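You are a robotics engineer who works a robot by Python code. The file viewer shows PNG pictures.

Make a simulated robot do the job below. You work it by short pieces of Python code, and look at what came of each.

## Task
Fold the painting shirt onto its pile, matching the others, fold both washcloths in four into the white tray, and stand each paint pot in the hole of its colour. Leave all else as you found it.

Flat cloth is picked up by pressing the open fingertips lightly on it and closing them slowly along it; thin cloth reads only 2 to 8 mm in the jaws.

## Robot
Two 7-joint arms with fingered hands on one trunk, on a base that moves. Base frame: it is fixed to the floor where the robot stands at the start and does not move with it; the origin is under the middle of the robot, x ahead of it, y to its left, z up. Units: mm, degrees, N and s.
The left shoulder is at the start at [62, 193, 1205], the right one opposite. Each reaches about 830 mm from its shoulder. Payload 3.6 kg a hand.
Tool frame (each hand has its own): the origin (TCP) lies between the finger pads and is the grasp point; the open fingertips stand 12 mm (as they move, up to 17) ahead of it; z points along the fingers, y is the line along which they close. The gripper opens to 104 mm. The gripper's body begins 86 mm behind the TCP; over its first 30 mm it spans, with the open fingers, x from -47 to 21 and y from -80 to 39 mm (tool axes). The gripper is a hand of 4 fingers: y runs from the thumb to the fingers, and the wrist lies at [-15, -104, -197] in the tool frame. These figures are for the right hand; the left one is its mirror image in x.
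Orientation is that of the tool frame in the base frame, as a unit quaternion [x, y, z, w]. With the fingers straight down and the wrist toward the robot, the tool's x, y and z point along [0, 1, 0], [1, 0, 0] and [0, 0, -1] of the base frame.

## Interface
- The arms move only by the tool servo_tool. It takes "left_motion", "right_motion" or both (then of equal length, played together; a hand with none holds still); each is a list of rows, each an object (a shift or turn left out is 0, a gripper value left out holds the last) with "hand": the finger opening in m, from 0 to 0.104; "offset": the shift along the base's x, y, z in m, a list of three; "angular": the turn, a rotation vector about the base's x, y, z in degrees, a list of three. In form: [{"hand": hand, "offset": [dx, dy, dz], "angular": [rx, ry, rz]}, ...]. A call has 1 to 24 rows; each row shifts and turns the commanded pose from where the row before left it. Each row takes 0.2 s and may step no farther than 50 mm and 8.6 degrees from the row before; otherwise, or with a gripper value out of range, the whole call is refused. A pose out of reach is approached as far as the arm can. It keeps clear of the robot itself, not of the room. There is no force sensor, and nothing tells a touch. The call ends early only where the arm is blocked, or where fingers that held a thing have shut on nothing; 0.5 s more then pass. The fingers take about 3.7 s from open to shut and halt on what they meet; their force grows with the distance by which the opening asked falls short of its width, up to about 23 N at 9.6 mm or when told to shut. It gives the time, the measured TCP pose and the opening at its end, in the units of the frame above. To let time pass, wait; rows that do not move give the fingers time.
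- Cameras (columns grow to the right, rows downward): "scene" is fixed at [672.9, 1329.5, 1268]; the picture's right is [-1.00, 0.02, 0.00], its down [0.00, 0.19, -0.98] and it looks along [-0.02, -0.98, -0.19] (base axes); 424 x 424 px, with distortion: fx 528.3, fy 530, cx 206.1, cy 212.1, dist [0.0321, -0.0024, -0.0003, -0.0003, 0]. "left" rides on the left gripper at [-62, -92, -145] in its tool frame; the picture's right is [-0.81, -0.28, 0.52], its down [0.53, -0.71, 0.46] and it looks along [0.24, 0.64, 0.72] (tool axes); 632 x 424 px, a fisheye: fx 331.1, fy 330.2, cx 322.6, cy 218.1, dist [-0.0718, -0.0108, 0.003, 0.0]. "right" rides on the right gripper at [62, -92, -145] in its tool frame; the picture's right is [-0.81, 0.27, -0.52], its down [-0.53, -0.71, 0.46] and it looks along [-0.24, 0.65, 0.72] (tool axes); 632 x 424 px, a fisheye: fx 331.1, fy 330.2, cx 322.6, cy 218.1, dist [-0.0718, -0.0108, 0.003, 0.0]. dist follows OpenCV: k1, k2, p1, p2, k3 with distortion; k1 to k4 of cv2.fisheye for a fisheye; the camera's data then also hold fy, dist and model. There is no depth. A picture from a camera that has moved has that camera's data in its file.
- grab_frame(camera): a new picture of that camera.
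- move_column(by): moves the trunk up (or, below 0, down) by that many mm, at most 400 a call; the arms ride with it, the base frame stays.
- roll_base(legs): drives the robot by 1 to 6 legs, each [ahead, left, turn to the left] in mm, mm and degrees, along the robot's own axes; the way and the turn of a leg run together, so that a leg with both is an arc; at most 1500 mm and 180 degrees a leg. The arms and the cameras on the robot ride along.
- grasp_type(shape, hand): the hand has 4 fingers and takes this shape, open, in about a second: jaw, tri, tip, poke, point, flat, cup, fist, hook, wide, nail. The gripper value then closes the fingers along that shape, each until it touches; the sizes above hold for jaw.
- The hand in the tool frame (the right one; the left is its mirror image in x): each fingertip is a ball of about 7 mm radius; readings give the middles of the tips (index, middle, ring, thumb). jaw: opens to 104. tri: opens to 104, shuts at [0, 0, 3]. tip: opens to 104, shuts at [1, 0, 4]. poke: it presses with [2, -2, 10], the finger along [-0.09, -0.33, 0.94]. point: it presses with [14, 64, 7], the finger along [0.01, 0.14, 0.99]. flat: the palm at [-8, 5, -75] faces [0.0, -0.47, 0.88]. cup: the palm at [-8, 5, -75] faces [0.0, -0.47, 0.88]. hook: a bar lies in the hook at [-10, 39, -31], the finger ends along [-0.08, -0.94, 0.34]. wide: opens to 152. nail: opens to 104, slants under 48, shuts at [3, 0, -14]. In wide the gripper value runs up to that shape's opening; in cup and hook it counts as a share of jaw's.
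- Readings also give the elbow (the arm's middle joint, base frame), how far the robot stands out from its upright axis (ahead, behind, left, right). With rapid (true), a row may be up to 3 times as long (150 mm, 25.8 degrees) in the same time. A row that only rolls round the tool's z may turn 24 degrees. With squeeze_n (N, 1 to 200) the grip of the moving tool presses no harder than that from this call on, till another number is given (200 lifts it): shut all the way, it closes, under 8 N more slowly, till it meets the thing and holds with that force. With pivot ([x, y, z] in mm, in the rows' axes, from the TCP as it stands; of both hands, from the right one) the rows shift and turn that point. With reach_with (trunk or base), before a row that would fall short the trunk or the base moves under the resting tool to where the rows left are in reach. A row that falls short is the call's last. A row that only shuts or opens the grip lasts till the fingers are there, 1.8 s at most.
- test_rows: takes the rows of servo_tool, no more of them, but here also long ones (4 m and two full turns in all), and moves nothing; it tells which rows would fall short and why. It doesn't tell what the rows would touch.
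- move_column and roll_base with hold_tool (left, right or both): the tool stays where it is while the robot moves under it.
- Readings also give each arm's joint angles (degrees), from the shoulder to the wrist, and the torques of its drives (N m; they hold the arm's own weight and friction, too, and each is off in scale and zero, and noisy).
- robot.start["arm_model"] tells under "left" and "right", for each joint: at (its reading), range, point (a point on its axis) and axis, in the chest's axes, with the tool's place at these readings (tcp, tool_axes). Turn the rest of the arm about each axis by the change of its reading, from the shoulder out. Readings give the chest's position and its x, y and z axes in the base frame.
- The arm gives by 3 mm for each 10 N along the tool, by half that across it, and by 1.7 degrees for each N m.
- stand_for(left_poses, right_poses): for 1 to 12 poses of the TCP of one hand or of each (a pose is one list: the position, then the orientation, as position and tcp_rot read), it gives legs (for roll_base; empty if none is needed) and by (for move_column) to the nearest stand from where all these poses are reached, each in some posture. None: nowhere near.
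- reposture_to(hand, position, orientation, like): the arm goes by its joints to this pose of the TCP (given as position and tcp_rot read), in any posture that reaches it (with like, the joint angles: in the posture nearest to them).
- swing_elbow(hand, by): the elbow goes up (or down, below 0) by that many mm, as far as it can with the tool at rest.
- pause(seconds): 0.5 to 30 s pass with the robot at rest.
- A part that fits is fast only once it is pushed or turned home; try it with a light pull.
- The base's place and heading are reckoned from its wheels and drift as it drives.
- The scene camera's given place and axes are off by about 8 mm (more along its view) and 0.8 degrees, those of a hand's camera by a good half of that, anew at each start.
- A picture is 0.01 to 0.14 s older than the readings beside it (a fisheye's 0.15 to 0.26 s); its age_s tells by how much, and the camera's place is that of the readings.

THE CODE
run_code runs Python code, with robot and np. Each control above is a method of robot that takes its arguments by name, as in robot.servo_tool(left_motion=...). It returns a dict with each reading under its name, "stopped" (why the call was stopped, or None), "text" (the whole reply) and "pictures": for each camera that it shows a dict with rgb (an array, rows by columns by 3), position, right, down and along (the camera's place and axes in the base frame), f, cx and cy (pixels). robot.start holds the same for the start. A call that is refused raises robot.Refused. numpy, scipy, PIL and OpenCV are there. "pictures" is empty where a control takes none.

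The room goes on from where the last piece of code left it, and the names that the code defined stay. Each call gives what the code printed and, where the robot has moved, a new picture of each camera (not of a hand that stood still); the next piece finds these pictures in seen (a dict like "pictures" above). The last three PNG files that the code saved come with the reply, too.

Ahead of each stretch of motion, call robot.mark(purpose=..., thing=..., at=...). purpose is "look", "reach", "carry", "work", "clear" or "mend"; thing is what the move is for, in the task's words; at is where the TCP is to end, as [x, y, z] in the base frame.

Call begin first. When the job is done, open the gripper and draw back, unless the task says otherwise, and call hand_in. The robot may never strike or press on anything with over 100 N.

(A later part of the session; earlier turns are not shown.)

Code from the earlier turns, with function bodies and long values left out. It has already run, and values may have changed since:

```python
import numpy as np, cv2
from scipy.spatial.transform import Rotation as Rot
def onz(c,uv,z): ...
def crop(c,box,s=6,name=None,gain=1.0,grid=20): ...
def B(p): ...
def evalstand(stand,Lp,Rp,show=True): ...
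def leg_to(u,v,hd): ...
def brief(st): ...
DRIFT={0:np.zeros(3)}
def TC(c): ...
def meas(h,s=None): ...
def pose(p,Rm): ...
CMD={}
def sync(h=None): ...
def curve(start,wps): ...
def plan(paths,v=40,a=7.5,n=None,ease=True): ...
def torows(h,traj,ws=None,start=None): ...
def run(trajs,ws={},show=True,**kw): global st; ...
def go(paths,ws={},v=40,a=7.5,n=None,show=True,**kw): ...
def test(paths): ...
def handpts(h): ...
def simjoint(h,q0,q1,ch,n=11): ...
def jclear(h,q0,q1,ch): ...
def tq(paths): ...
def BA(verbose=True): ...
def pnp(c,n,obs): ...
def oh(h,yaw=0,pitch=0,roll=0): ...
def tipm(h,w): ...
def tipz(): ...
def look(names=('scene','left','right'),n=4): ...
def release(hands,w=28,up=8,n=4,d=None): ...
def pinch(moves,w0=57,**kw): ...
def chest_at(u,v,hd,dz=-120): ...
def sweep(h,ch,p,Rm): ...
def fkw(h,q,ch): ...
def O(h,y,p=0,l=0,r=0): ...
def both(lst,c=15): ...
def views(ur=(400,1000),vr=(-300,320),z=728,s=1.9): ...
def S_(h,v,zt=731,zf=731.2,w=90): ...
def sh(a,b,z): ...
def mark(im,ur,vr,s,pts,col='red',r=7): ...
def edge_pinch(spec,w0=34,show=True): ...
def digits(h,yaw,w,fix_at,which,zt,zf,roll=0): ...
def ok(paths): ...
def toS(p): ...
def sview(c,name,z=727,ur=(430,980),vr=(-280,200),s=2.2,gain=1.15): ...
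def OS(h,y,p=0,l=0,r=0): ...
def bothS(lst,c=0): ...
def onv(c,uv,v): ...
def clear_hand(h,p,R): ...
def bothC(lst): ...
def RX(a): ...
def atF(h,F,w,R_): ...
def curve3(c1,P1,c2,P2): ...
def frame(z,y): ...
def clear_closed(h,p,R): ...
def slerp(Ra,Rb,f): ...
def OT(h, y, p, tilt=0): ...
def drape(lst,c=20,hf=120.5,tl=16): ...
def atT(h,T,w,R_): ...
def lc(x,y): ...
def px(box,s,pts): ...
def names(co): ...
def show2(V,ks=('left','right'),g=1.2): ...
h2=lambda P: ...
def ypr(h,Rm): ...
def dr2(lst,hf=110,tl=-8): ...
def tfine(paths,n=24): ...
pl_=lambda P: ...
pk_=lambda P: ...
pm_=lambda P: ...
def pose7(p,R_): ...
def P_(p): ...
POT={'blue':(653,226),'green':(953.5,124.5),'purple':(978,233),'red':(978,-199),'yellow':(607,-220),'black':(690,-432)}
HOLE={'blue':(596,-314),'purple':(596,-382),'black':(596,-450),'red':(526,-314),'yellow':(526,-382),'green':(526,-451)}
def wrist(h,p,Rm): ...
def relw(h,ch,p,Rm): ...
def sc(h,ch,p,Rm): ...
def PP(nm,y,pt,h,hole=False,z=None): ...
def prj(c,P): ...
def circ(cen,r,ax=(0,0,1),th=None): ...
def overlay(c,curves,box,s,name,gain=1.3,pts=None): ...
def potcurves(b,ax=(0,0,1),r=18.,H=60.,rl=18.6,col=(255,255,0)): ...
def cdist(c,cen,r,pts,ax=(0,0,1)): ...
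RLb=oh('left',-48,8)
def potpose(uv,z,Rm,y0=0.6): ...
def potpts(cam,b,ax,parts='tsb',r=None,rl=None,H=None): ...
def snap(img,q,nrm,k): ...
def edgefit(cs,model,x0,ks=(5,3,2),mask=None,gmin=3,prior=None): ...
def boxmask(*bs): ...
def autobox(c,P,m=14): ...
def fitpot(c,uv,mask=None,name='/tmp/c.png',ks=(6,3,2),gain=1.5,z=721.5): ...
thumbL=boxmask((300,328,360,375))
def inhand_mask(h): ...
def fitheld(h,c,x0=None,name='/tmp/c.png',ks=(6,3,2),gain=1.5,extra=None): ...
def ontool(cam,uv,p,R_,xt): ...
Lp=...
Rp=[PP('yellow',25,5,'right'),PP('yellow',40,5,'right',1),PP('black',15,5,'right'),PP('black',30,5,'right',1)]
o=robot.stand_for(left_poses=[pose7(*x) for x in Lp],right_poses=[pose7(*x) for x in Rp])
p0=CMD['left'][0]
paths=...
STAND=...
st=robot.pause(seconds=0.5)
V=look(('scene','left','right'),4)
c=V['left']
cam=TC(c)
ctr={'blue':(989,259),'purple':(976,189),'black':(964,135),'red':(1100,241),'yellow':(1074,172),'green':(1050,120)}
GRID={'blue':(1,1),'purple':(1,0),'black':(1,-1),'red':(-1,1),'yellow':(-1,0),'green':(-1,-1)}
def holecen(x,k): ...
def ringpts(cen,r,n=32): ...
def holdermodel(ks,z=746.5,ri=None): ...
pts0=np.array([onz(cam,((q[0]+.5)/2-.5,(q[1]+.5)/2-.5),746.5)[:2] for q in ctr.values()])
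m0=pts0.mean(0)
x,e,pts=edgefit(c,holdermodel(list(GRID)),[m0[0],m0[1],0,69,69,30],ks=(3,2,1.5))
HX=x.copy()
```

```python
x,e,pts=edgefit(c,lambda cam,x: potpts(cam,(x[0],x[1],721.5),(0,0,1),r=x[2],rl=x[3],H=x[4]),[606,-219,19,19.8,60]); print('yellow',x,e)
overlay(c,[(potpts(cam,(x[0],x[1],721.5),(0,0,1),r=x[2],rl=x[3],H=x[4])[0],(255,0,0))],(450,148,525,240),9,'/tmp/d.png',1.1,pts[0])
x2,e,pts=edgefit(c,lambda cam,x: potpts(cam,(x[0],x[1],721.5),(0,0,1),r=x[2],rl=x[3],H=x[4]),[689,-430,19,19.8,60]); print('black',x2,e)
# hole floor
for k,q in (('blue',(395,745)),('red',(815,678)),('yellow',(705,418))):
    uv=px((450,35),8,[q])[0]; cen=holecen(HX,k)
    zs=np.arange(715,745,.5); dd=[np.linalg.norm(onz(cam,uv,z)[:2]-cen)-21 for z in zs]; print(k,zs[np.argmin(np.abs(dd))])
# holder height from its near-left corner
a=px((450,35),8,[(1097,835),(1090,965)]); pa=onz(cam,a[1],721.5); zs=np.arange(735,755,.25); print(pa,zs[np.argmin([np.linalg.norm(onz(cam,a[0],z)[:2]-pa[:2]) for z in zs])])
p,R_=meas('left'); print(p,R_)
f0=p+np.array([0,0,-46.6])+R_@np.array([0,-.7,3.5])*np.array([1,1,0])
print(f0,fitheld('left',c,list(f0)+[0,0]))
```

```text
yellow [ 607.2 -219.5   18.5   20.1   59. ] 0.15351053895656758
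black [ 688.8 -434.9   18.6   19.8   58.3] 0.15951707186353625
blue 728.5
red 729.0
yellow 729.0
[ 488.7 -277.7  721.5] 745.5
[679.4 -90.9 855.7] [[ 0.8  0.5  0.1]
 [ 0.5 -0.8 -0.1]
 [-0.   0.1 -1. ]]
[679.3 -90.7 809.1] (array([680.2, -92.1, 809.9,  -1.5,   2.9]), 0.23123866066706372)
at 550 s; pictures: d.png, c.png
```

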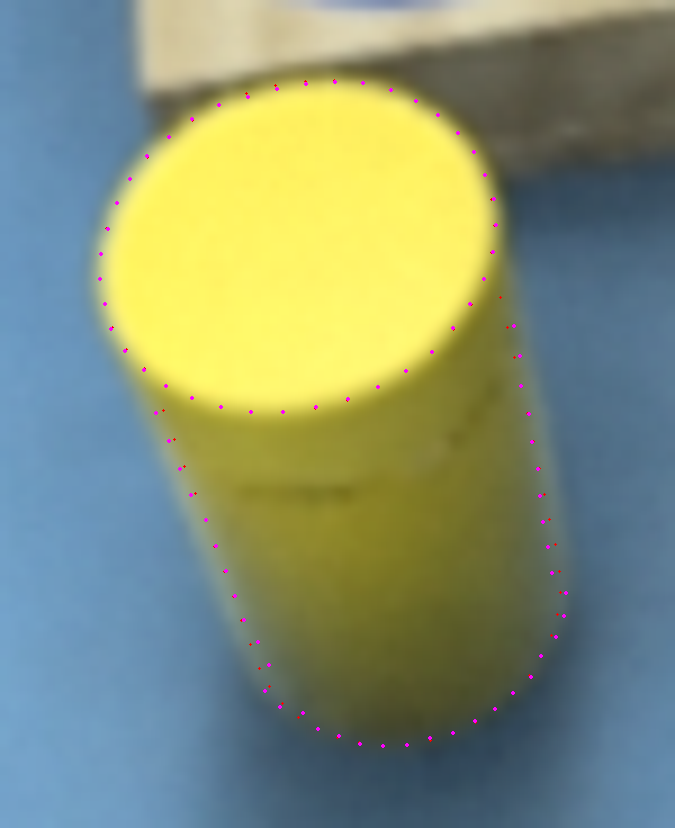

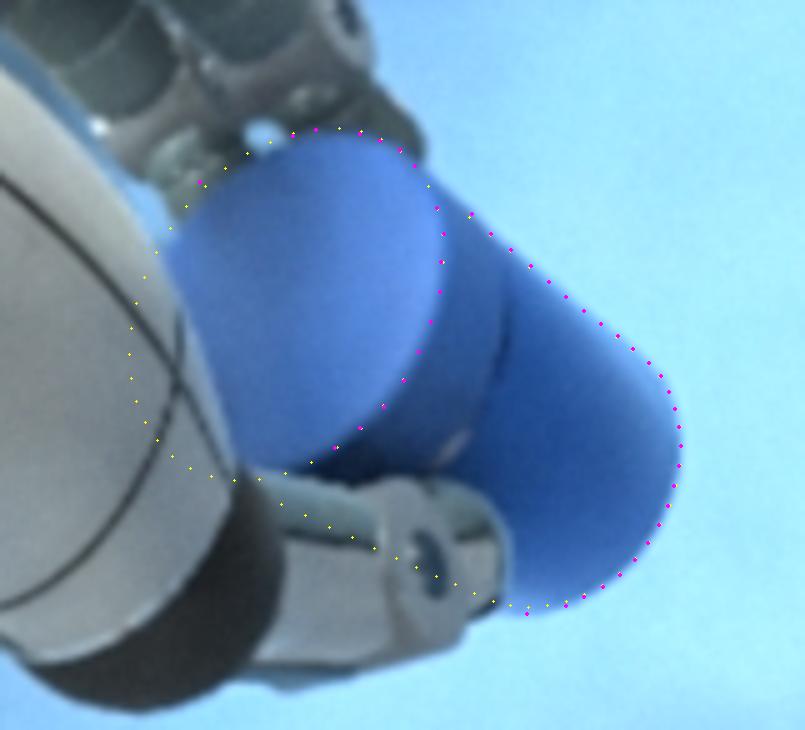

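```python
RB_,RL_,HP_=19.0,20.0,58.5
ZH,ZF=746.2,728.5
for k in GRID: HOLE[k]=tuple(holecen(HX,k))
POT['yellow']=(607.2,-219.5); POT['black']=(688.8,-434)
HELD={}
def gripcen(h):
    T=np.array(st[h+'_fingertips']); f=(T[0]+T[1])/2; t=T[3]; a=np.linalg.norm(T[0]-T[1])/2; L=np.linalg.norm(f-t); Rr_=(L*L+a*a)/(2*L)
    return t+(f-t)/L*Rr_
def fitheld2(h,c,drop,name='/tmp/c.png',gain=1.5,extra=None,x0=None,ks=(6,3,2),parts='tsb'):
    """drop: height of the grip centre over the pot's foot when it was picked up"""
    p,R_=meas(h); g=p+R_@gripcen(h); m0=inhand_mask(h); mk=(lambda q: m0(q)|extra(q)) if extra else m0
    mod=lambda cam,x: potpts(cam,x[:3],(x[3]/60,x[4]/60,1),parts)
    pr=lambda x: np.r_[(x[2]-(g[2]-drop))*.8,(x[:2]+x[3:5]*drop/60-g[:2])*.3]
    x,e,pts=edgefit(c,mod,x0 if x0 is not None else [g[0],g[1],g[2]-drop,0,0],ks=ks,mask=[mk],prior=pr)
    P=mod(TC(c),x)[0]; overlay(c,[(P,(255,255,0))],autobox(c,P,25),5,name,gain,pts[0])
    ax=np.array([x[3]/60,x[4]/60,1]); ax/=np.linalg.norm(ax)
    HELD[h]=dict(foot=R_.T@(x[:3]-p),ax=R_.T@ax,drop=drop)
    print(h,'foot',x[:3],'tilt deg',np.degrees(x[3:5]/60),'grip centre',g,'res',round(e,2)); return x
def upright(h,Rm,f=1.):
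    a=Rm@HELD[h]['ax']; rv=np.cross(a,[0,0,1.]); return Rot.from_rotvec(rv*f).as_matrix()@Rm
def footpose(h,uv,z,Rm): return (np.array([uv[0],uv[1],z],float)-Rm@HELD[h]['foot'],Rm)
x=fitheld2('left',c,764.5-721.5)
RI=upright('left',oh('left',-56,8),.7)
paths={'left':[(np.array([640,-215,852.]),RI),footpose('left',HOLE['blue'],ZH+30,RI),footpose('left',HOLE['blue'],ZH+10,RI)]}
print(tfine(paths)); tr=plan(paths); print(np.array([t[0] for t in tr['left']]))
```

```text
left foot [680.2 -92.1 809.4] tilt deg [-0.2  2. ] grip centre [678.8 -91.2 852.5] res 0.22
['every row is in reach']
[[ 674.3 -110.9  856.2]
 [ 663.8 -146.7  855.4]
 [ 652.2 -181.7  853.9]
 [ 639.7 -215.8  851.9]
 [ 622.1 -256.2  847.3]
 [ 603.2 -295.4  837.7]
 [ 594.3 -313.2  822.7]
 [ 594.3 -313.2  802.5]]
at 550 s; pictures: scene, c.png
```

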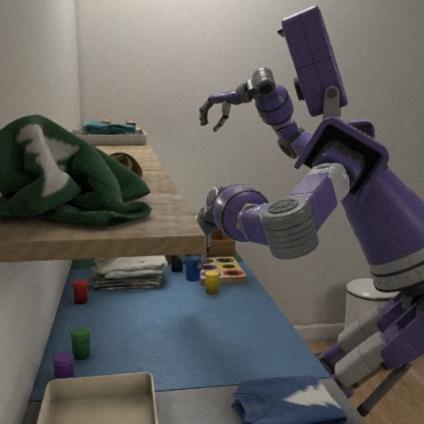

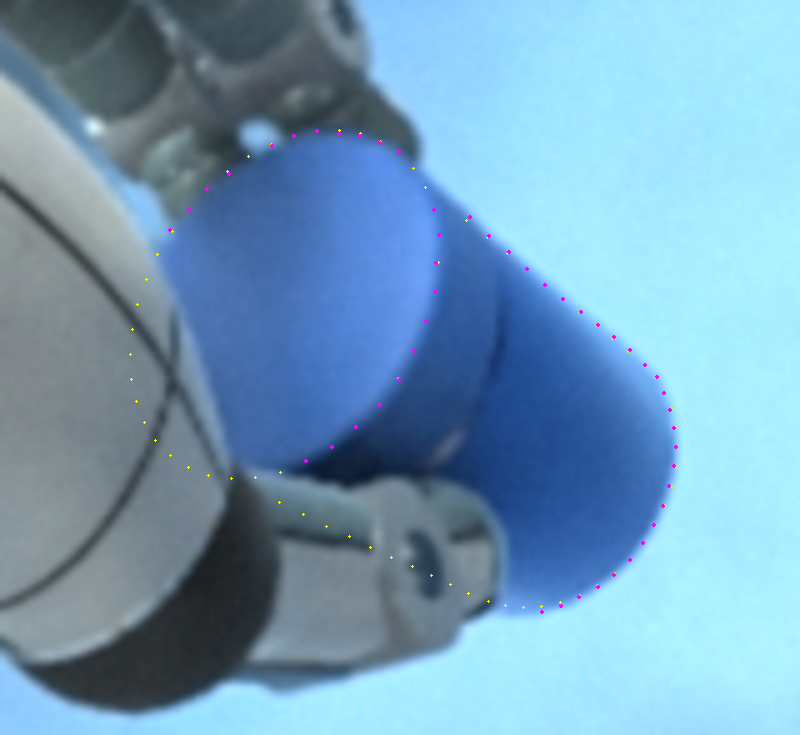

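```python
ok(paths)
robot.mark(purpose='carry',thing='blue paint pot',at=[float(x) for x in B(footpose('left',HOLE['blue'],ZF,RI)[0])])
st=go(paths,{},show=False); st=robot.pause(seconds=0.5); brief(st)
V=look(('scene','left'),4); c=V['left']; show2(V,('left',),1.2); crop(V['scene'],(170,225,260,305),10,'/tmp/d.png',1.6)
x=fitheld2('left',c,43)
```

```text
t 552.1 stopped None base [210. -69.] -25.1 chest [ 268.  -96. 1132.]
left tcp [ 594.1 -314.2  802.2] w 32.9 q [ 71.  22. -66. 120.  16. -81.  45.] elb [584.  69. 899.] tq [11.04, -0.63, 5.31, 4.66]
     tips [[-8.9, 22.6, 4.0], [8.8, 23.4, 3.9], [25.3, -4.4, -65.0], [-1.4, -25.6, 2.4]]
right tcp [ 568.  -516.3 1189.7] w 27.9 q [ 115.   59.  -36.  124.   59. -100.   49.] elb [ 250. -587. 1127.] tq [9.46, 0.68, 5.66, -1.46]
     tips [[5.6, 22.1, 4.2], [-12.0, 21.5, 3.8], [-28.4, 22.0, 1.0], [-0.5, -23.4, 3.0]]
left foot [ 594.5 -313.6  755.8] tilt deg [-0.1  0.8] grip centre [ 593.2 -313.7  799. ] res 0.23
at 552 s; pictures: scene, left, v_left.png, d.png, c.png
```

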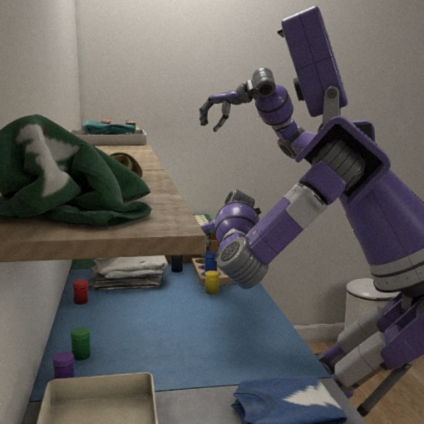

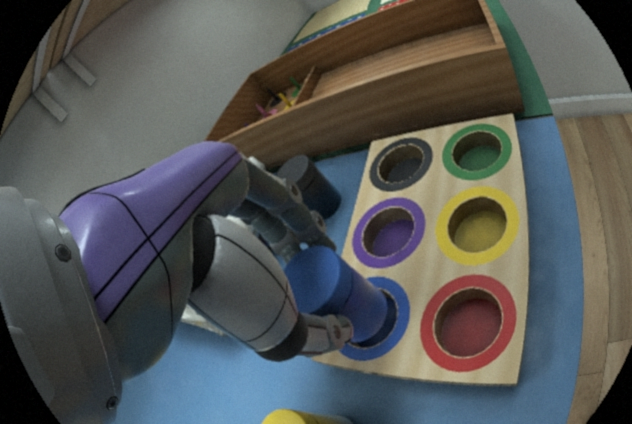

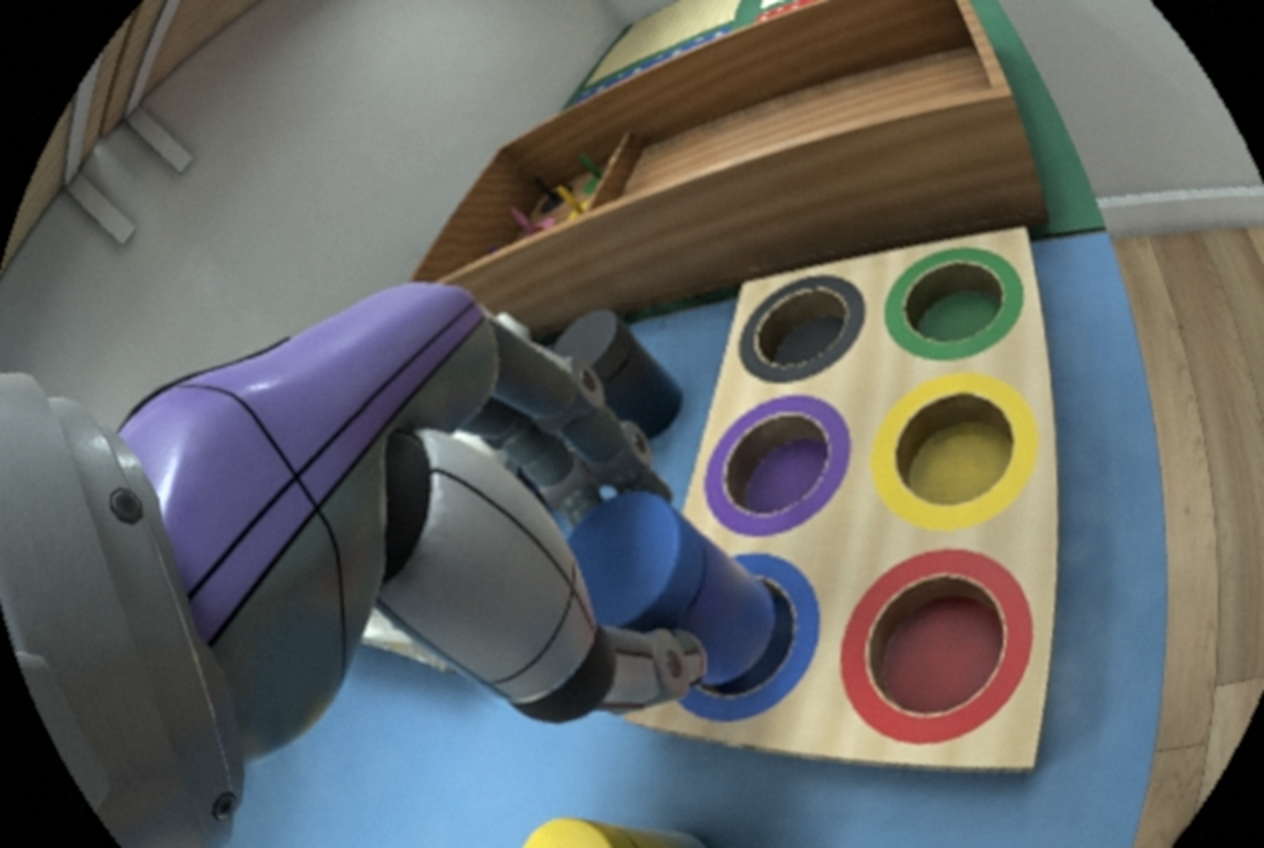

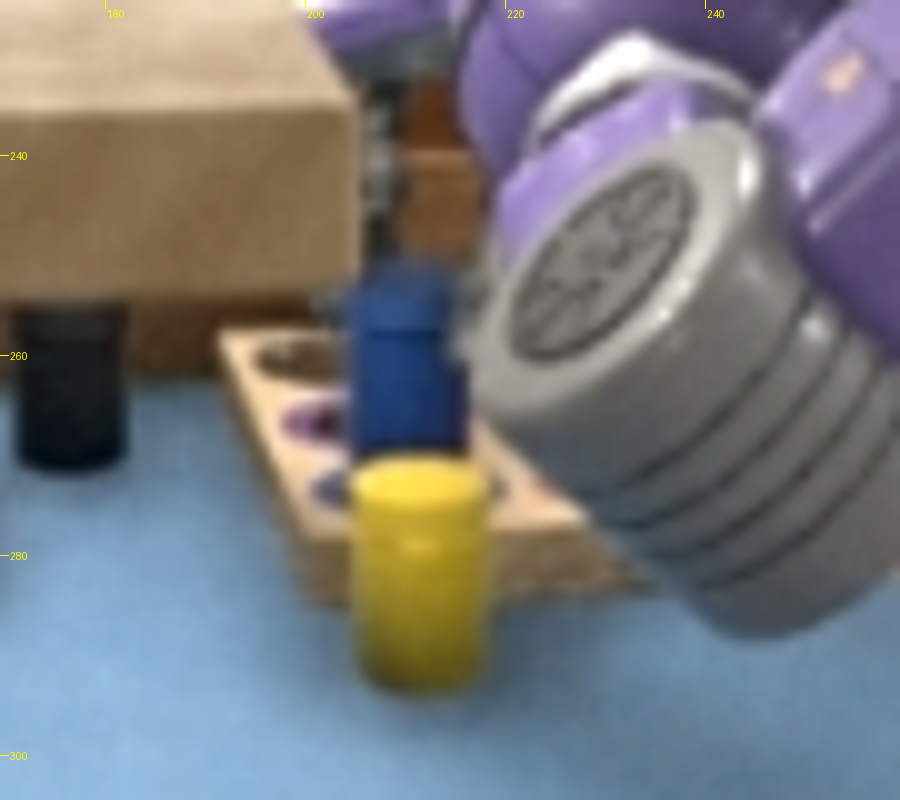

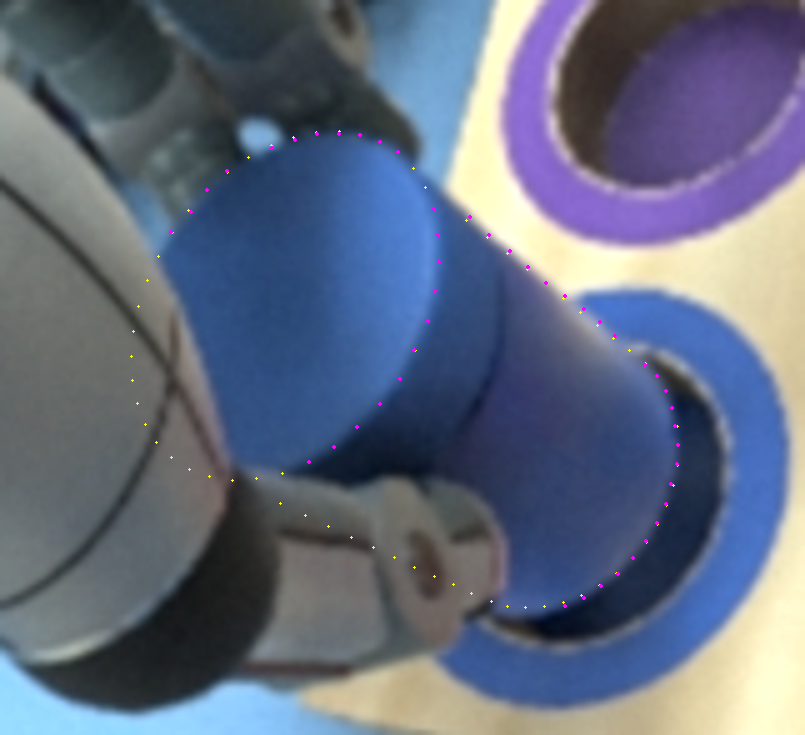

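```python
def heldmask(h):
    def m(q):
        x=q[:,0] if h=='left' else 645.2-q[:,0]
        return ((x<372)&(q[:,1]>240)&(q[:,1]<352))|((x<345)&(q[:,1]>140))
    return m
def fitholder(h,c,ks,name='/tmp/d.png',free='uvz',mask=None):
    def m(cam,x):
        xx=np.r_[x[0],x[1],x[3],HX[3:]]; return holdermodel(ks,x[2] if 'z' in free else ZH)(cam,xx)
    x,e,pts=edgefit(c,m,[HX[0],HX[1],ZH,HX[2]],ks=(4,2,1.5),mask=[mask or heldmask(h)],prior=lambda x: np.r_[(x[2]-ZH)*.01])
    P=m(TC(c),x)[0]; bx=autobox(c,P,10); overlay(c,[(P,(255,255,0))],bx,max(2,int(900/max(bx[2]-bx[0],bx[3]-bx[1]))),name,1.2,pts[0])
    xx=np.r_[x[0],x[1],x[3],HX[3:]]; print('holder',x,'res',round(e,2)); return {k:holecen(xx,k) for k in GRID},x[2]
print(fitholder('left',c,list(GRID),free='uv')); print(fitholder('left',c,['blue'],free='uv')[0]['blue']); print(fitholder('left',c,list(GRID)))
cam=TC(c)
# wooden box wall
for q in ((1048,222),(740,283),(640,312)): print('box foot',onz(cam,((q[0]+.5)/2-.5,(q[1]+.5)/2-.5),721.5))
f=onz(cam,(523.8,110.8),721.5); zs=np.arange(760,830,.5); print('box top',zs[np.argmin([np.linalg.norm(onz(cam,(504.5,45.5),z)[:2]-f[:2]) for z in zs])])
```

```text
holder [ 559.5 -381.2  746.2    0. ] res 0.21
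({'blue': array([ 594.5, -313.2]), 'purple': array([ 594.5, -381.2]), 'black': array([ 594.6, -449.2]), 'red': array([ 524.4, -313.3]), 'yellow': array([ 524.5, -381.2]), 'green': array([ 524.5, -449.2])}, np.float64(746.2))
holder [ 557.  -380.   746.2   -2. ] res 0.13
[ 594.4 -313.2]
holder [ 559.4 -380.9  746.7   -0. ] res 0.18
({'blue': array([ 594.4, -312.9]), 'purple': array([ 594.4, -380.9]), 'black': array([ 594.4, -448.9]), 'red': array([ 524.4, -312.9]), 'yellow': array([ 524.4, -380.9]), 'green': array([ 524.3, -448.9])}, np.float64(746.712095692575))
box foot [ 475.5 -516.2  721.5]
box foot [ 653.1 -515.8  721.5]
box foot [ 723.8 -512.4  721.5]
box top 796.5
at 552 s; pictures: d.png
```

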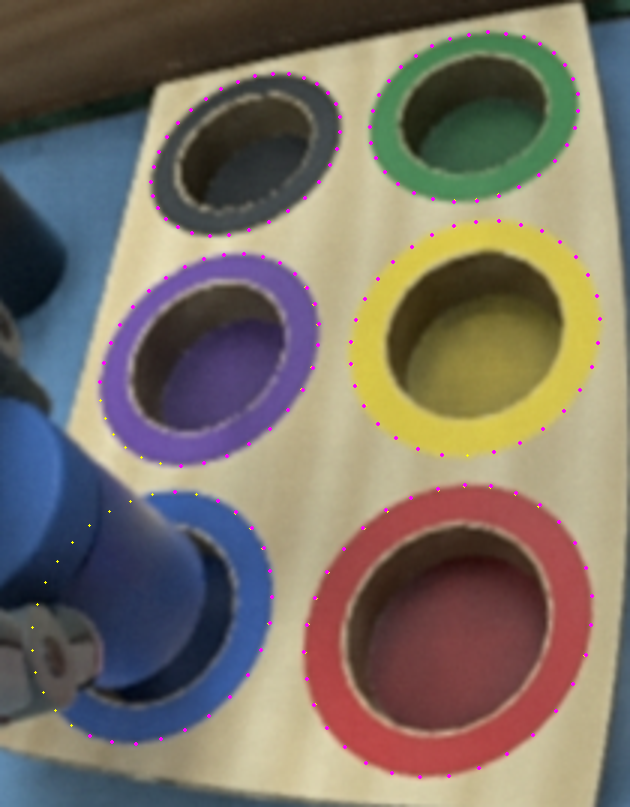

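```python
HX[0],HX[1]=559.5,-381.1
for k in GRID: HOLE[k]=tuple(holecen(HX,k))
def lower_in(h,foot,hole,n=5,zend=ZF):
    p,Rm=CMD[h]; d=np.array([hole[0]-foot[0],hole[1]-foot[1],0]); dz=zend-foot[2]
    fr=[.15,.38,.62,.85,1.] if n==5 else list(np.linspace(0,1,n+1)[1:])
    return [(p+d+np.array([0,0,dz*f]),Rm) for f in fr]
tr=lower_in('left',x,HOLE['blue'])
robot.mark(purpose='carry',thing='blue paint pot',at=[float(a) for a in B(tr[-1][0])])
st=run({'left':tr},{},show=False); st=robot.pause(seconds=0.5); brief(st)
V=look(('scene','left'),4); c=V['left']; crop(V['scene'],(170,225,260,305),10,'/tmp/d.png',1.6)
x=fitheld2('left',c,43,parts='ts')
```

```text
t 553.8 stopped None base [210. -69.] -25.1 chest [ 268.  -96. 1132.]
left tcp [ 594.2 -313.9  775.1] w 32.9 q [ 68.  22. -67. 118.  14. -77.  45.] elb [575.  77. 890.] tq [10.78, -0.55, 4.98, 4.78]
     tips [[-8.9, 22.6, 4.0], [8.8, 23.4, 3.9], [25.3, -4.4, -65.0], [-1.4, -25.6, 2.4]]
right tcp [ 568.  -516.3 1189.7] w 27.9 q [ 115.   59.  -36.  124.   59. -100.   49.] elb [ 251. -587. 1127.] tq [9.64, 0.51, 5.75, -1.5]
     tips [[5.6, 22.1, 4.2], [-12.0, 21.5, 3.8], [-28.4, 22.0, 1.0], [-0.5, -23.4, 3.0]]
left foot [ 592.7 -314.7  728.8] tilt deg [1.6 2.2] grip centre [ 593.3 -313.3  771.9] res 0.21
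at 554 s; pictures: scene, left, d.png, c.png
```

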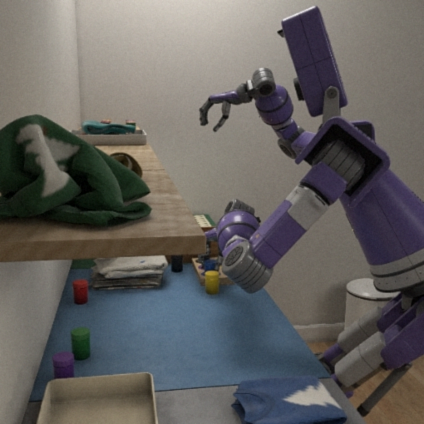

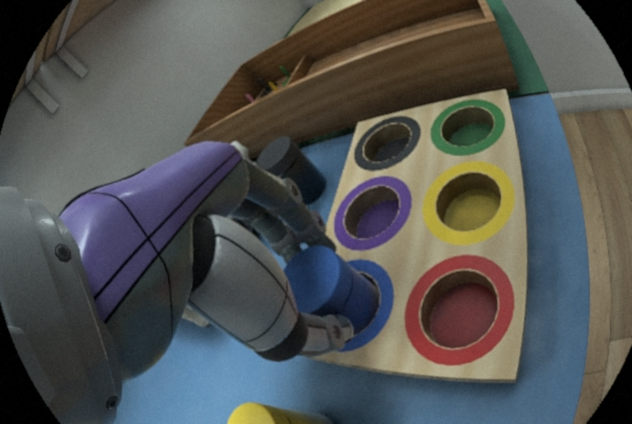

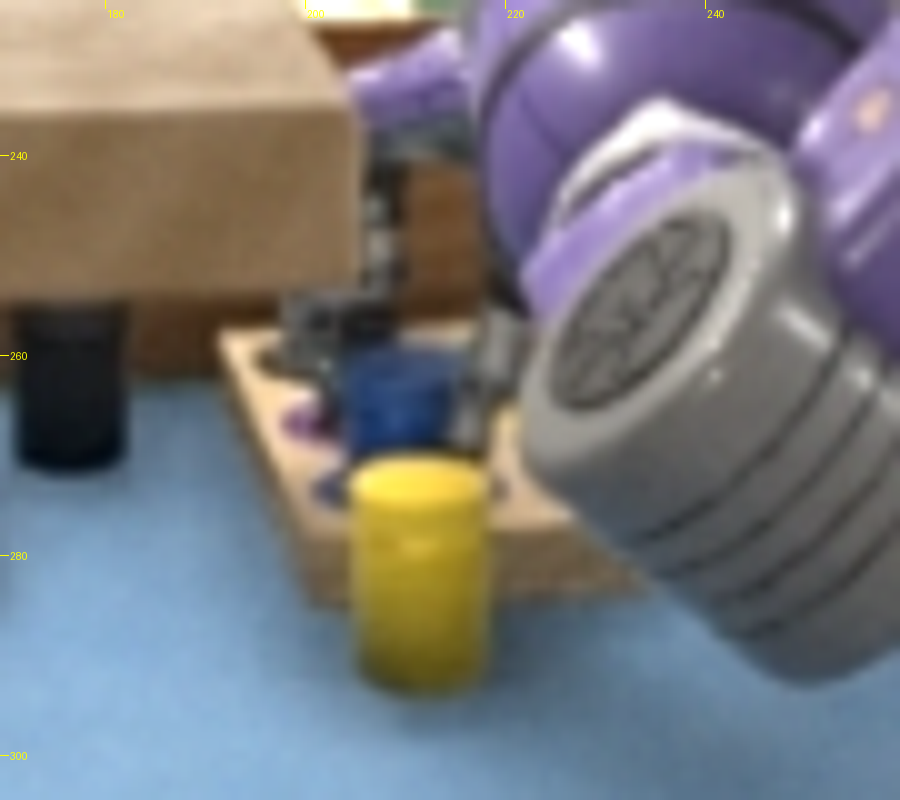

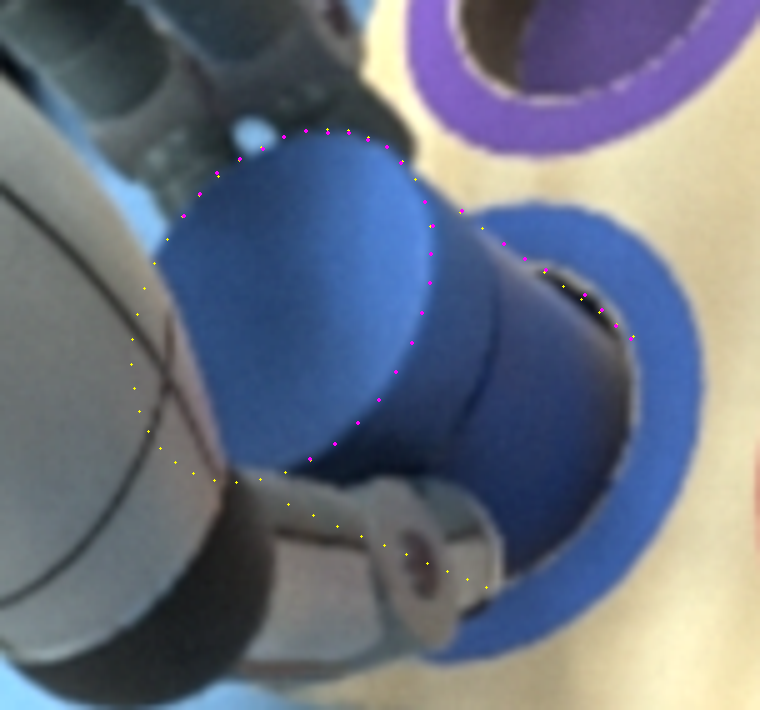

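```python
def letgo(h,thing,w=52,up=42):
    p,Rm=CMD[h]; robot.mark(purpose='clear',thing=thing,at=[float(a) for a in B(p+np.array([0,0,up]))])
    return run({h:[(p,Rm)]+[(p+np.array([0,0,up*f]),Rm) for f in (.2,.55,1.)]},{h:w},show=False)
st=letgo('left','blue paint pot'); brief(st)
RP=O('left',-10,15)
for y in (50,65,80):
    RK=O('right',y,5)
    paths={'left':[(np.array([670,-215,850.]),O('left',42,10)),(np.array([820,60,850.]),O('left',10,14)),potpose((950,226),812,RP)],
       'right':[(np.array([620,-520,1060.]),O('right',5,16)),(np.array([665,-480,920.]),O('right',y-20,8)),potpose((686,-436),818,RK)]}
    print(y,tfine(paths),len(plan(paths)['left']))
    evalstand((210,-69,-25,-83),[],[potpose(POT['black'],764,RK)])
```

```text
t 556.1 stopped None base [210. -69.] -25.1 chest [ 268.  -96. 1132.]
left tcp [ 594.6 -313.6  817.4] w 51.5 q [ 72.  22. -65. 122.  18. -84.  45.] elb [590.  67. 904.] tq [11.19, -0.83, 5.24, 3.98]
     tips [[-8.4, 33.6, 3.8], [9.4, 32.1, 4.8], [25.6, -6.8, -55.6], [-0.1, -33.8, 4.0]]
right tcp [ 568.  -516.3 1189.6] w 27.9 q [ 115.   59.  -36.  124.   59. -100.   49.] elb [ 251. -587. 1127.] tq [9.99, 0.04, 5.78, -1.75]
     tips [[5.6, 22.1, 4.2], [-12.0, 21.5, 3.8], [-28.4, 22.0, 1.0], [-0.5, -23.4, 3.0]]
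NOTE ["left joints allow a turn about the tool's z of: [220.0, -70.0]"]
50 ['every row is in reach'] 19
   right [ 688.2 -434.7  767.4] m 59 [ 91.  39. -71.  70. 104. -56. -59.] elb [ 336. -532. 1002.] ez 892..1113 shelf 237
65 ['every row is in reach'] 19
   right [ 688.4 -434.8  767.4] m 48 [ 96.  33. -74.  57. 113. -67. -79.] elb [ 369. -516. 1012.] ez 921..1120 shelf 219
80 ['every row is in reach'] 19
   right [ 688.6 -434.9  767.4] m 37 [104.  24. -88.  40. 127. -77. -99.] elb [ 413. -489. 1035.] ez 961..1090 shelf 202
at 556 s; pictures: scene, left
```

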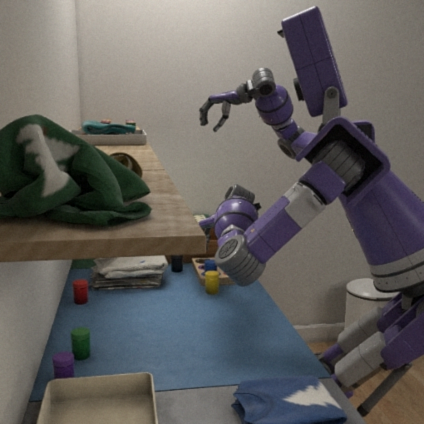

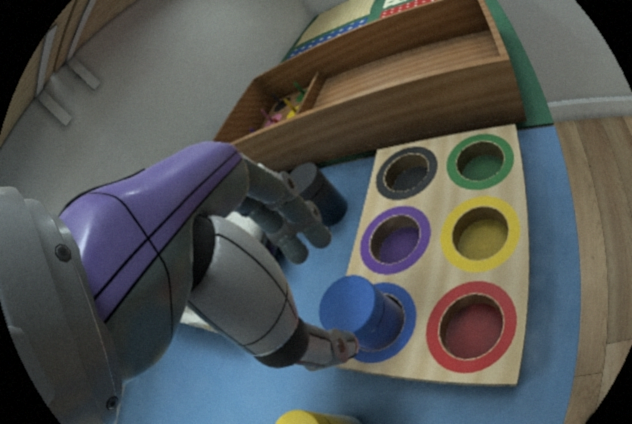

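```python
V=look(('left',),3)
xx,e,_=edgefit(V['left'],lambda cam,x: potpts(cam,x,(0,0,1),'t'),list(HOLE['blue'])+[ZF],mask=[thumbL]); print('blue seated',xx,e,HOLE['blue'])
RK=O('right',65,5)
paths={'left':[(np.array([670,-215,850.]),O('left',42,10)),(np.array([820,60,850.]),O('left',10,14)),potpose((950,226),812,RP)],
       'right':[(np.array([620,-520,1060.]),O('right',5,16)),(np.array([665,-480,920.]),O('right',45,8)),potpose((686,-436),818,RK)]}
robot.mark(purpose='reach',thing='black paint pot',at=[float(a) for a in B(potpose(POT['black'],764,RK)[0])])
st=robot.grasp_type(shape='tri',hand='right')
ok(paths)
robot.mark(purpose='reach',thing='black and purple paint pots',at=[float(a) for a in B(paths['right'][-1][0])])
st=go(paths,{'left':52,'right':52},show=False); st=robot.pause(seconds=0.5); brief(st)
V=look(('scene','left','right'),4); show2(V,('left','right'),1.2)
```

```text
blue seated [ 596.3 -312.6  730.1] 0.12418762946143967 (np.float64(594.5785039635903), np.float64(-313.13818327192115))
t 562.9 stopped None base [210. -69.] -25.1 chest [ 268.  -96. 1133.]
left tcp [947.8 224.4 814.7] w 51.5 q [ 51.  78. -34.  87.  31. -42.  66.] elb [ 539.  322. 1052.] tq [8.37, 14.34, 7.3, 0.99]
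     tips [[-8.4, 33.6, 3.8], [9.4, 32.1, 4.8], [25.6, -6.8, -55.6], [-0.1, -33.8, 4.0]]
right tcp [ 686.1 -438.4  819.8] w 52.1 q [ 89.  31. -48.  65.  94. -82. -70.] elb [ 363. -511.  989.] tq [14.63, 2.0, 6.16, 2.45]
     tips [[8.4, 32.9, 3.7], [-8.8, 33.2, 4.4], [-25.3, -7.7, -55.6], [0.7, -33.7, 2.7]]
at 563 s; pictures: scene, right, left, v_left.png, v_right.png
```

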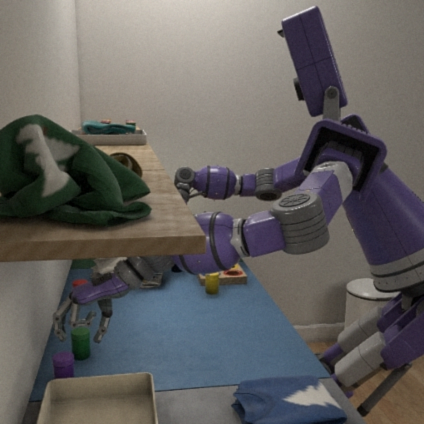

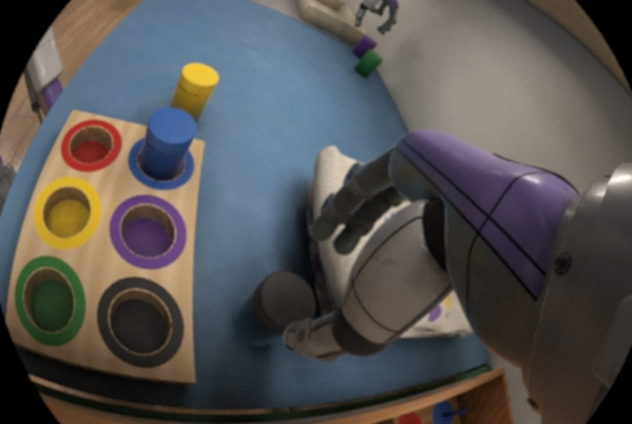

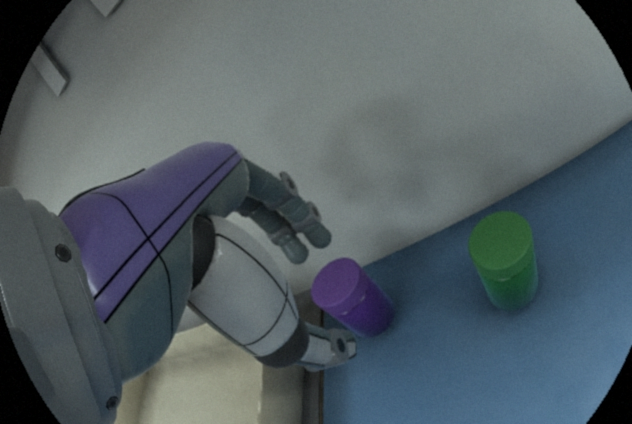

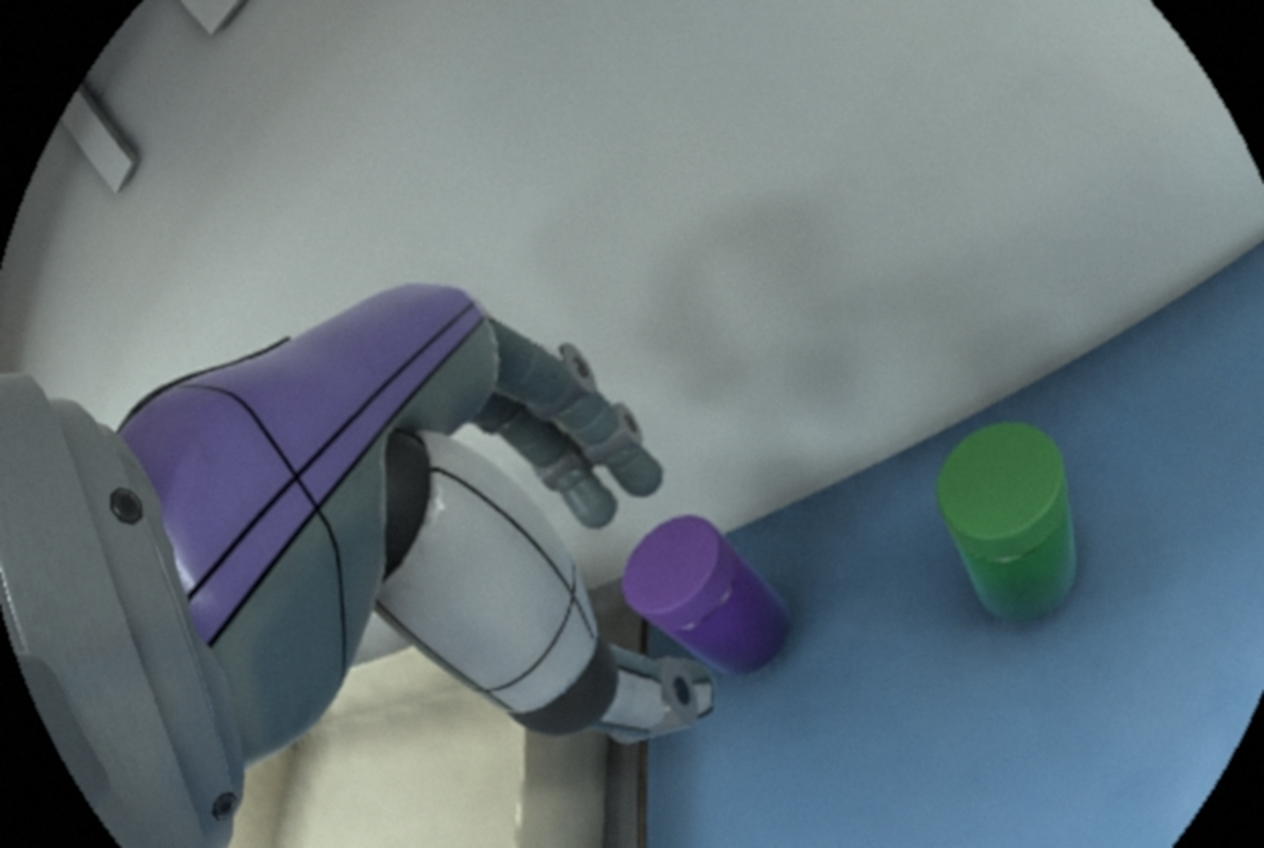

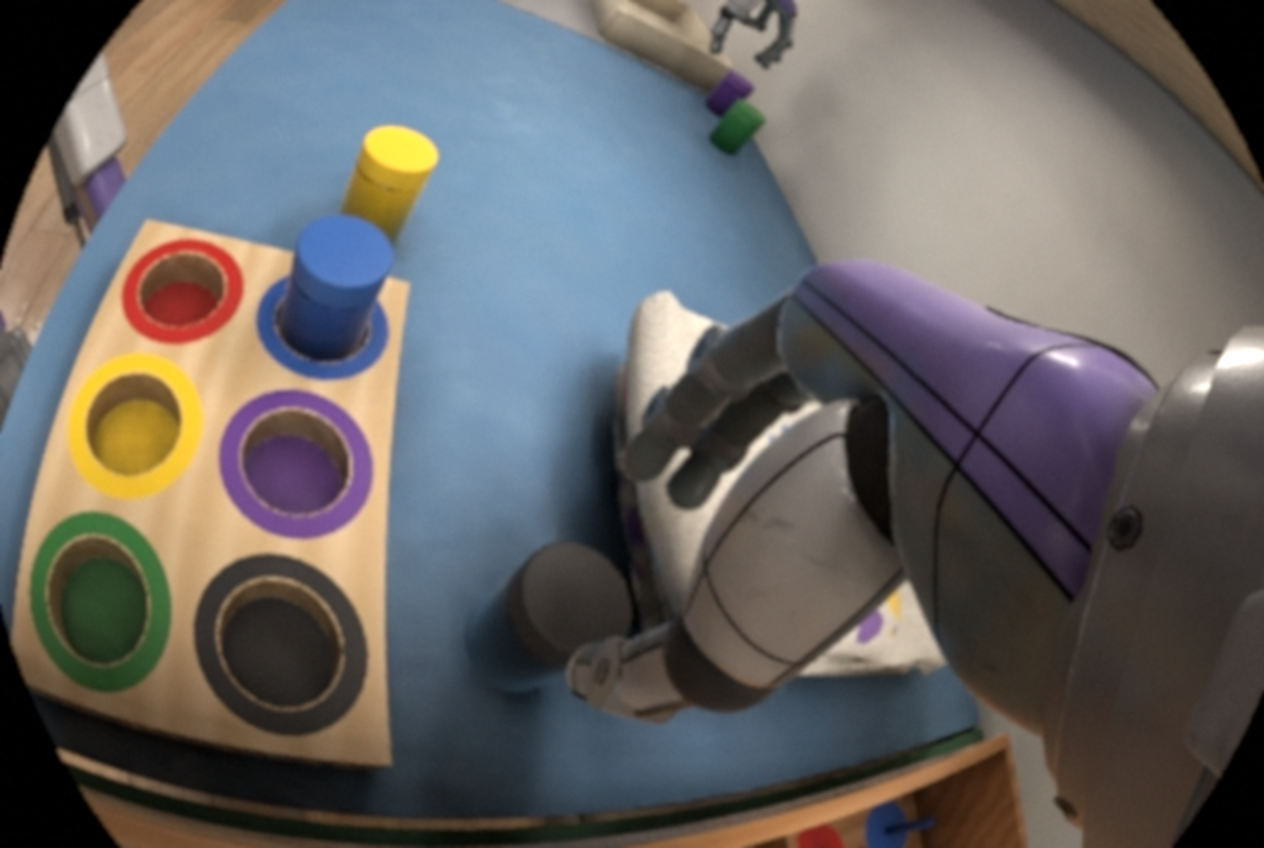

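```python
cl,cr=V['left'],V['right']; caml,camr=TC(cl),TC(cr)
h2=lambda q:((q[0]+.5)/2-.5,(q[1]+.5)/2-.5)
g=onz(caml,h2((672,566)),780)[:2]; print('purple',fitpot(cl,g,thumbL,'/tmp/c.png',gain=1.8))
g=onz(caml,h2((1001,481)),780)[:2]; print('green',fitpot(cl,g,None,'/tmp/e.png',gain=1.8))
for q in ((730,531),(830,488),(930,439),(1100,347),(1250,252)): print('wall',onz(caml,h2(q),721.5))
thumbR=boxmask((283,316,345,365))
g=onz(camr,h2((577,596)),780)[:2]; print('black',g,fitpot(cr,g,thumbR,'/tmp/d.png',gain=1.8))
print('yellow R',fitpot(cr,POT['yellow'],boxmask((140,104,200,130)),'/tmp/x.png'))
print(fitholder('right',cr,['red','yellow','green','purple','black'],'/tmp/x.png',free='uv',mask=lambda q:np.zeros(len(q),bool))[0])
for z in (760,770,780): print(z,[onz(camr,h2(q),z) for q in ((630,340),(632,480),(650,560),(668,620))])
import os; os.utime('/tmp/c.png'); os.utime('/tmp/d.png'); os.utime('/tmp/e.png')
```

```text
purple (array([980.4, 239.1]), 0.35154380715414324)
green (array([955.7, 126.7]), 0.4487960020383041)
wall [1038.7  242.9  721.5]
wall [1037.2  191.6  721.5]
wall [1037.4  141.6  721.5]
wall [1037.5   48.2  721.5]
wall [1037.2  -72.3  721.5]
black [ 687.6 -434.2] (array([ 687.8, -434.5]), 0.43932815512268486)
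yellow R (array([ 605.8, -220.4]), 0.1633649649674494)
holder [ 558.9 -383.2  746.2    0. ] res 0.17
{'blue': array([ 593.9, -315.2]), 'purple': array([ 593.9, -383.2]), 'black': array([ 593.9, -451.2]), 'red': array([ 523.8, -315.2]), 'yellow': array([ 523.8, -383.2]), 'green': array([ 523.9, -451.2])}
760 [array([ 742.9, -288.5,  760. ]), array([ 731.2, -371.4,  760. ]), array([ 734. , -407.9,  760. ]), array([ 738. , -433.3,  760. ])]
770 [array([ 735. , -299.6,  770. ]), array([ 723.9, -378.3,  770. ]), array([ 726.5, -412.9,  770. ]), array([ 730.3, -437. ,  770. ])]
780 [array([ 727. , -310.7,  780. ]), array([ 716.5, -385.1,  780. ]), array([ 719. , -417.9,  780. ]), array([ 722.6, -440.7,  780. ])]
at 563 s; pictures: c.png, d.png, e.png
```

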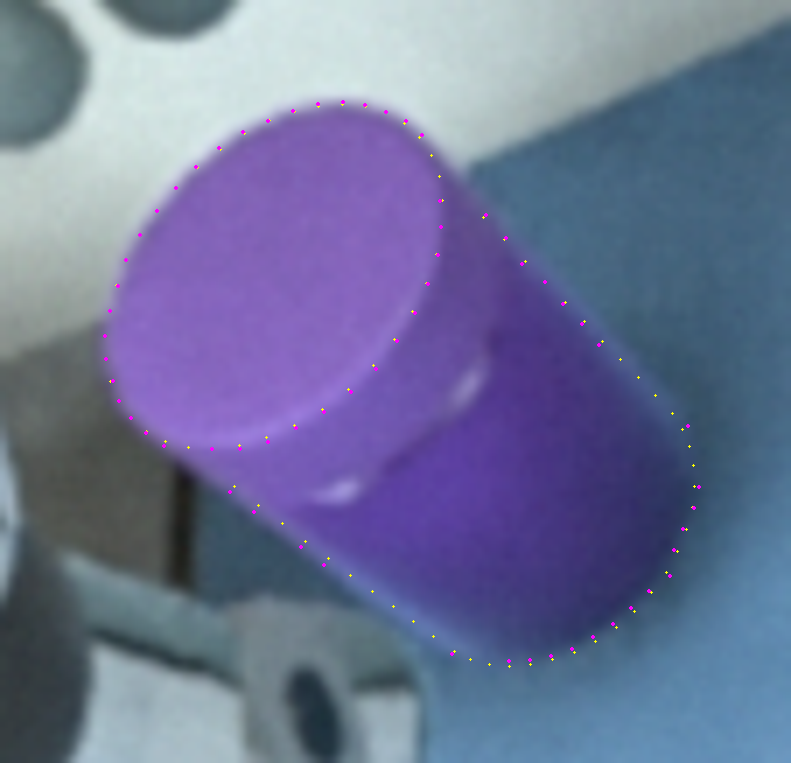

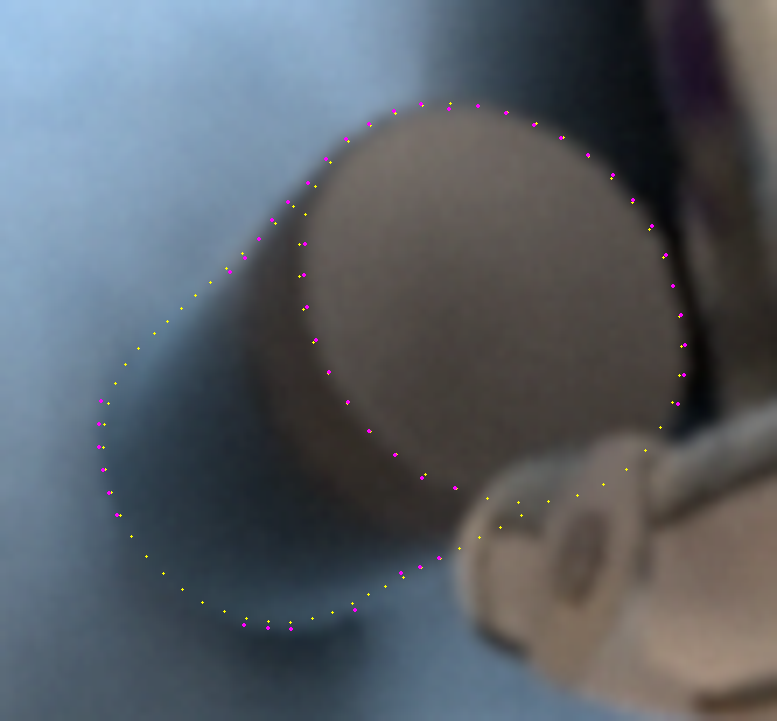

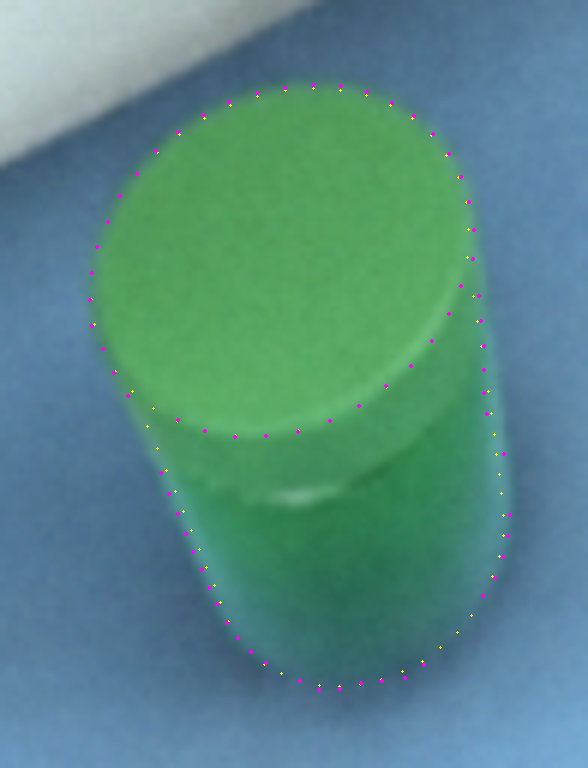

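```python
for nm,cc,g,mk in (('purple',cl,(980.4,239.1),thumbL),('green',cl,(955.7,126.7),None),('black',cr,(687.8,-434.5),thumbR)):
    x,e,_=edgefit(cc,lambda cam,x: potpts(cam,x,(0,0,1)),list(g)+[721.5],mask=[mk],ks=(3,2,2)); print(nm,x,e)
POT['purple']=(979.3,238.7); POT['green']=(954.6,127.5); POT['black']=(687.5,-434.5)
RK=O('right',72,5); RP=O('left',-8,15)
pl=[potpose((968,234),809,RP),potpose(POT['purple'],803,RP),potpose(POT['purple'],790,RP),potpose(POT['purple'],776,RP),potpose(POT['purple'],767,RP),potpose(POT['purple'],765.5,RP)]
pr=[potpose((687,-435),812,O('right',69,5)),potpose(POT['black'],802,RK),potpose(POT['black'],789,RK),potpose(POT['black'],776,RK),potpose(POT['black'],768,RK),potpose(POT['black'],766,RK)]
print(robot.test_rows(left_motion=torows('left',pl),right_motion=torows('right',pr))['text'][:60])
print(CMD['left'][0]-meas('left')[0],CMD['right'][0]-meas('right')[0])
```

```text
purple [979.9 238.7 722. ] 0.32577623856608484
green [954.5 126.8 723.3] 0.268914483369171
black [ 686.6 -435.7  723.9] 0.45512516496492705
every row is in reach
left fingertips at the last pose, as n
[0.8 0.6 0.5] [-0.2  0.8  1.6]
at 563 s; pictures: scene
```

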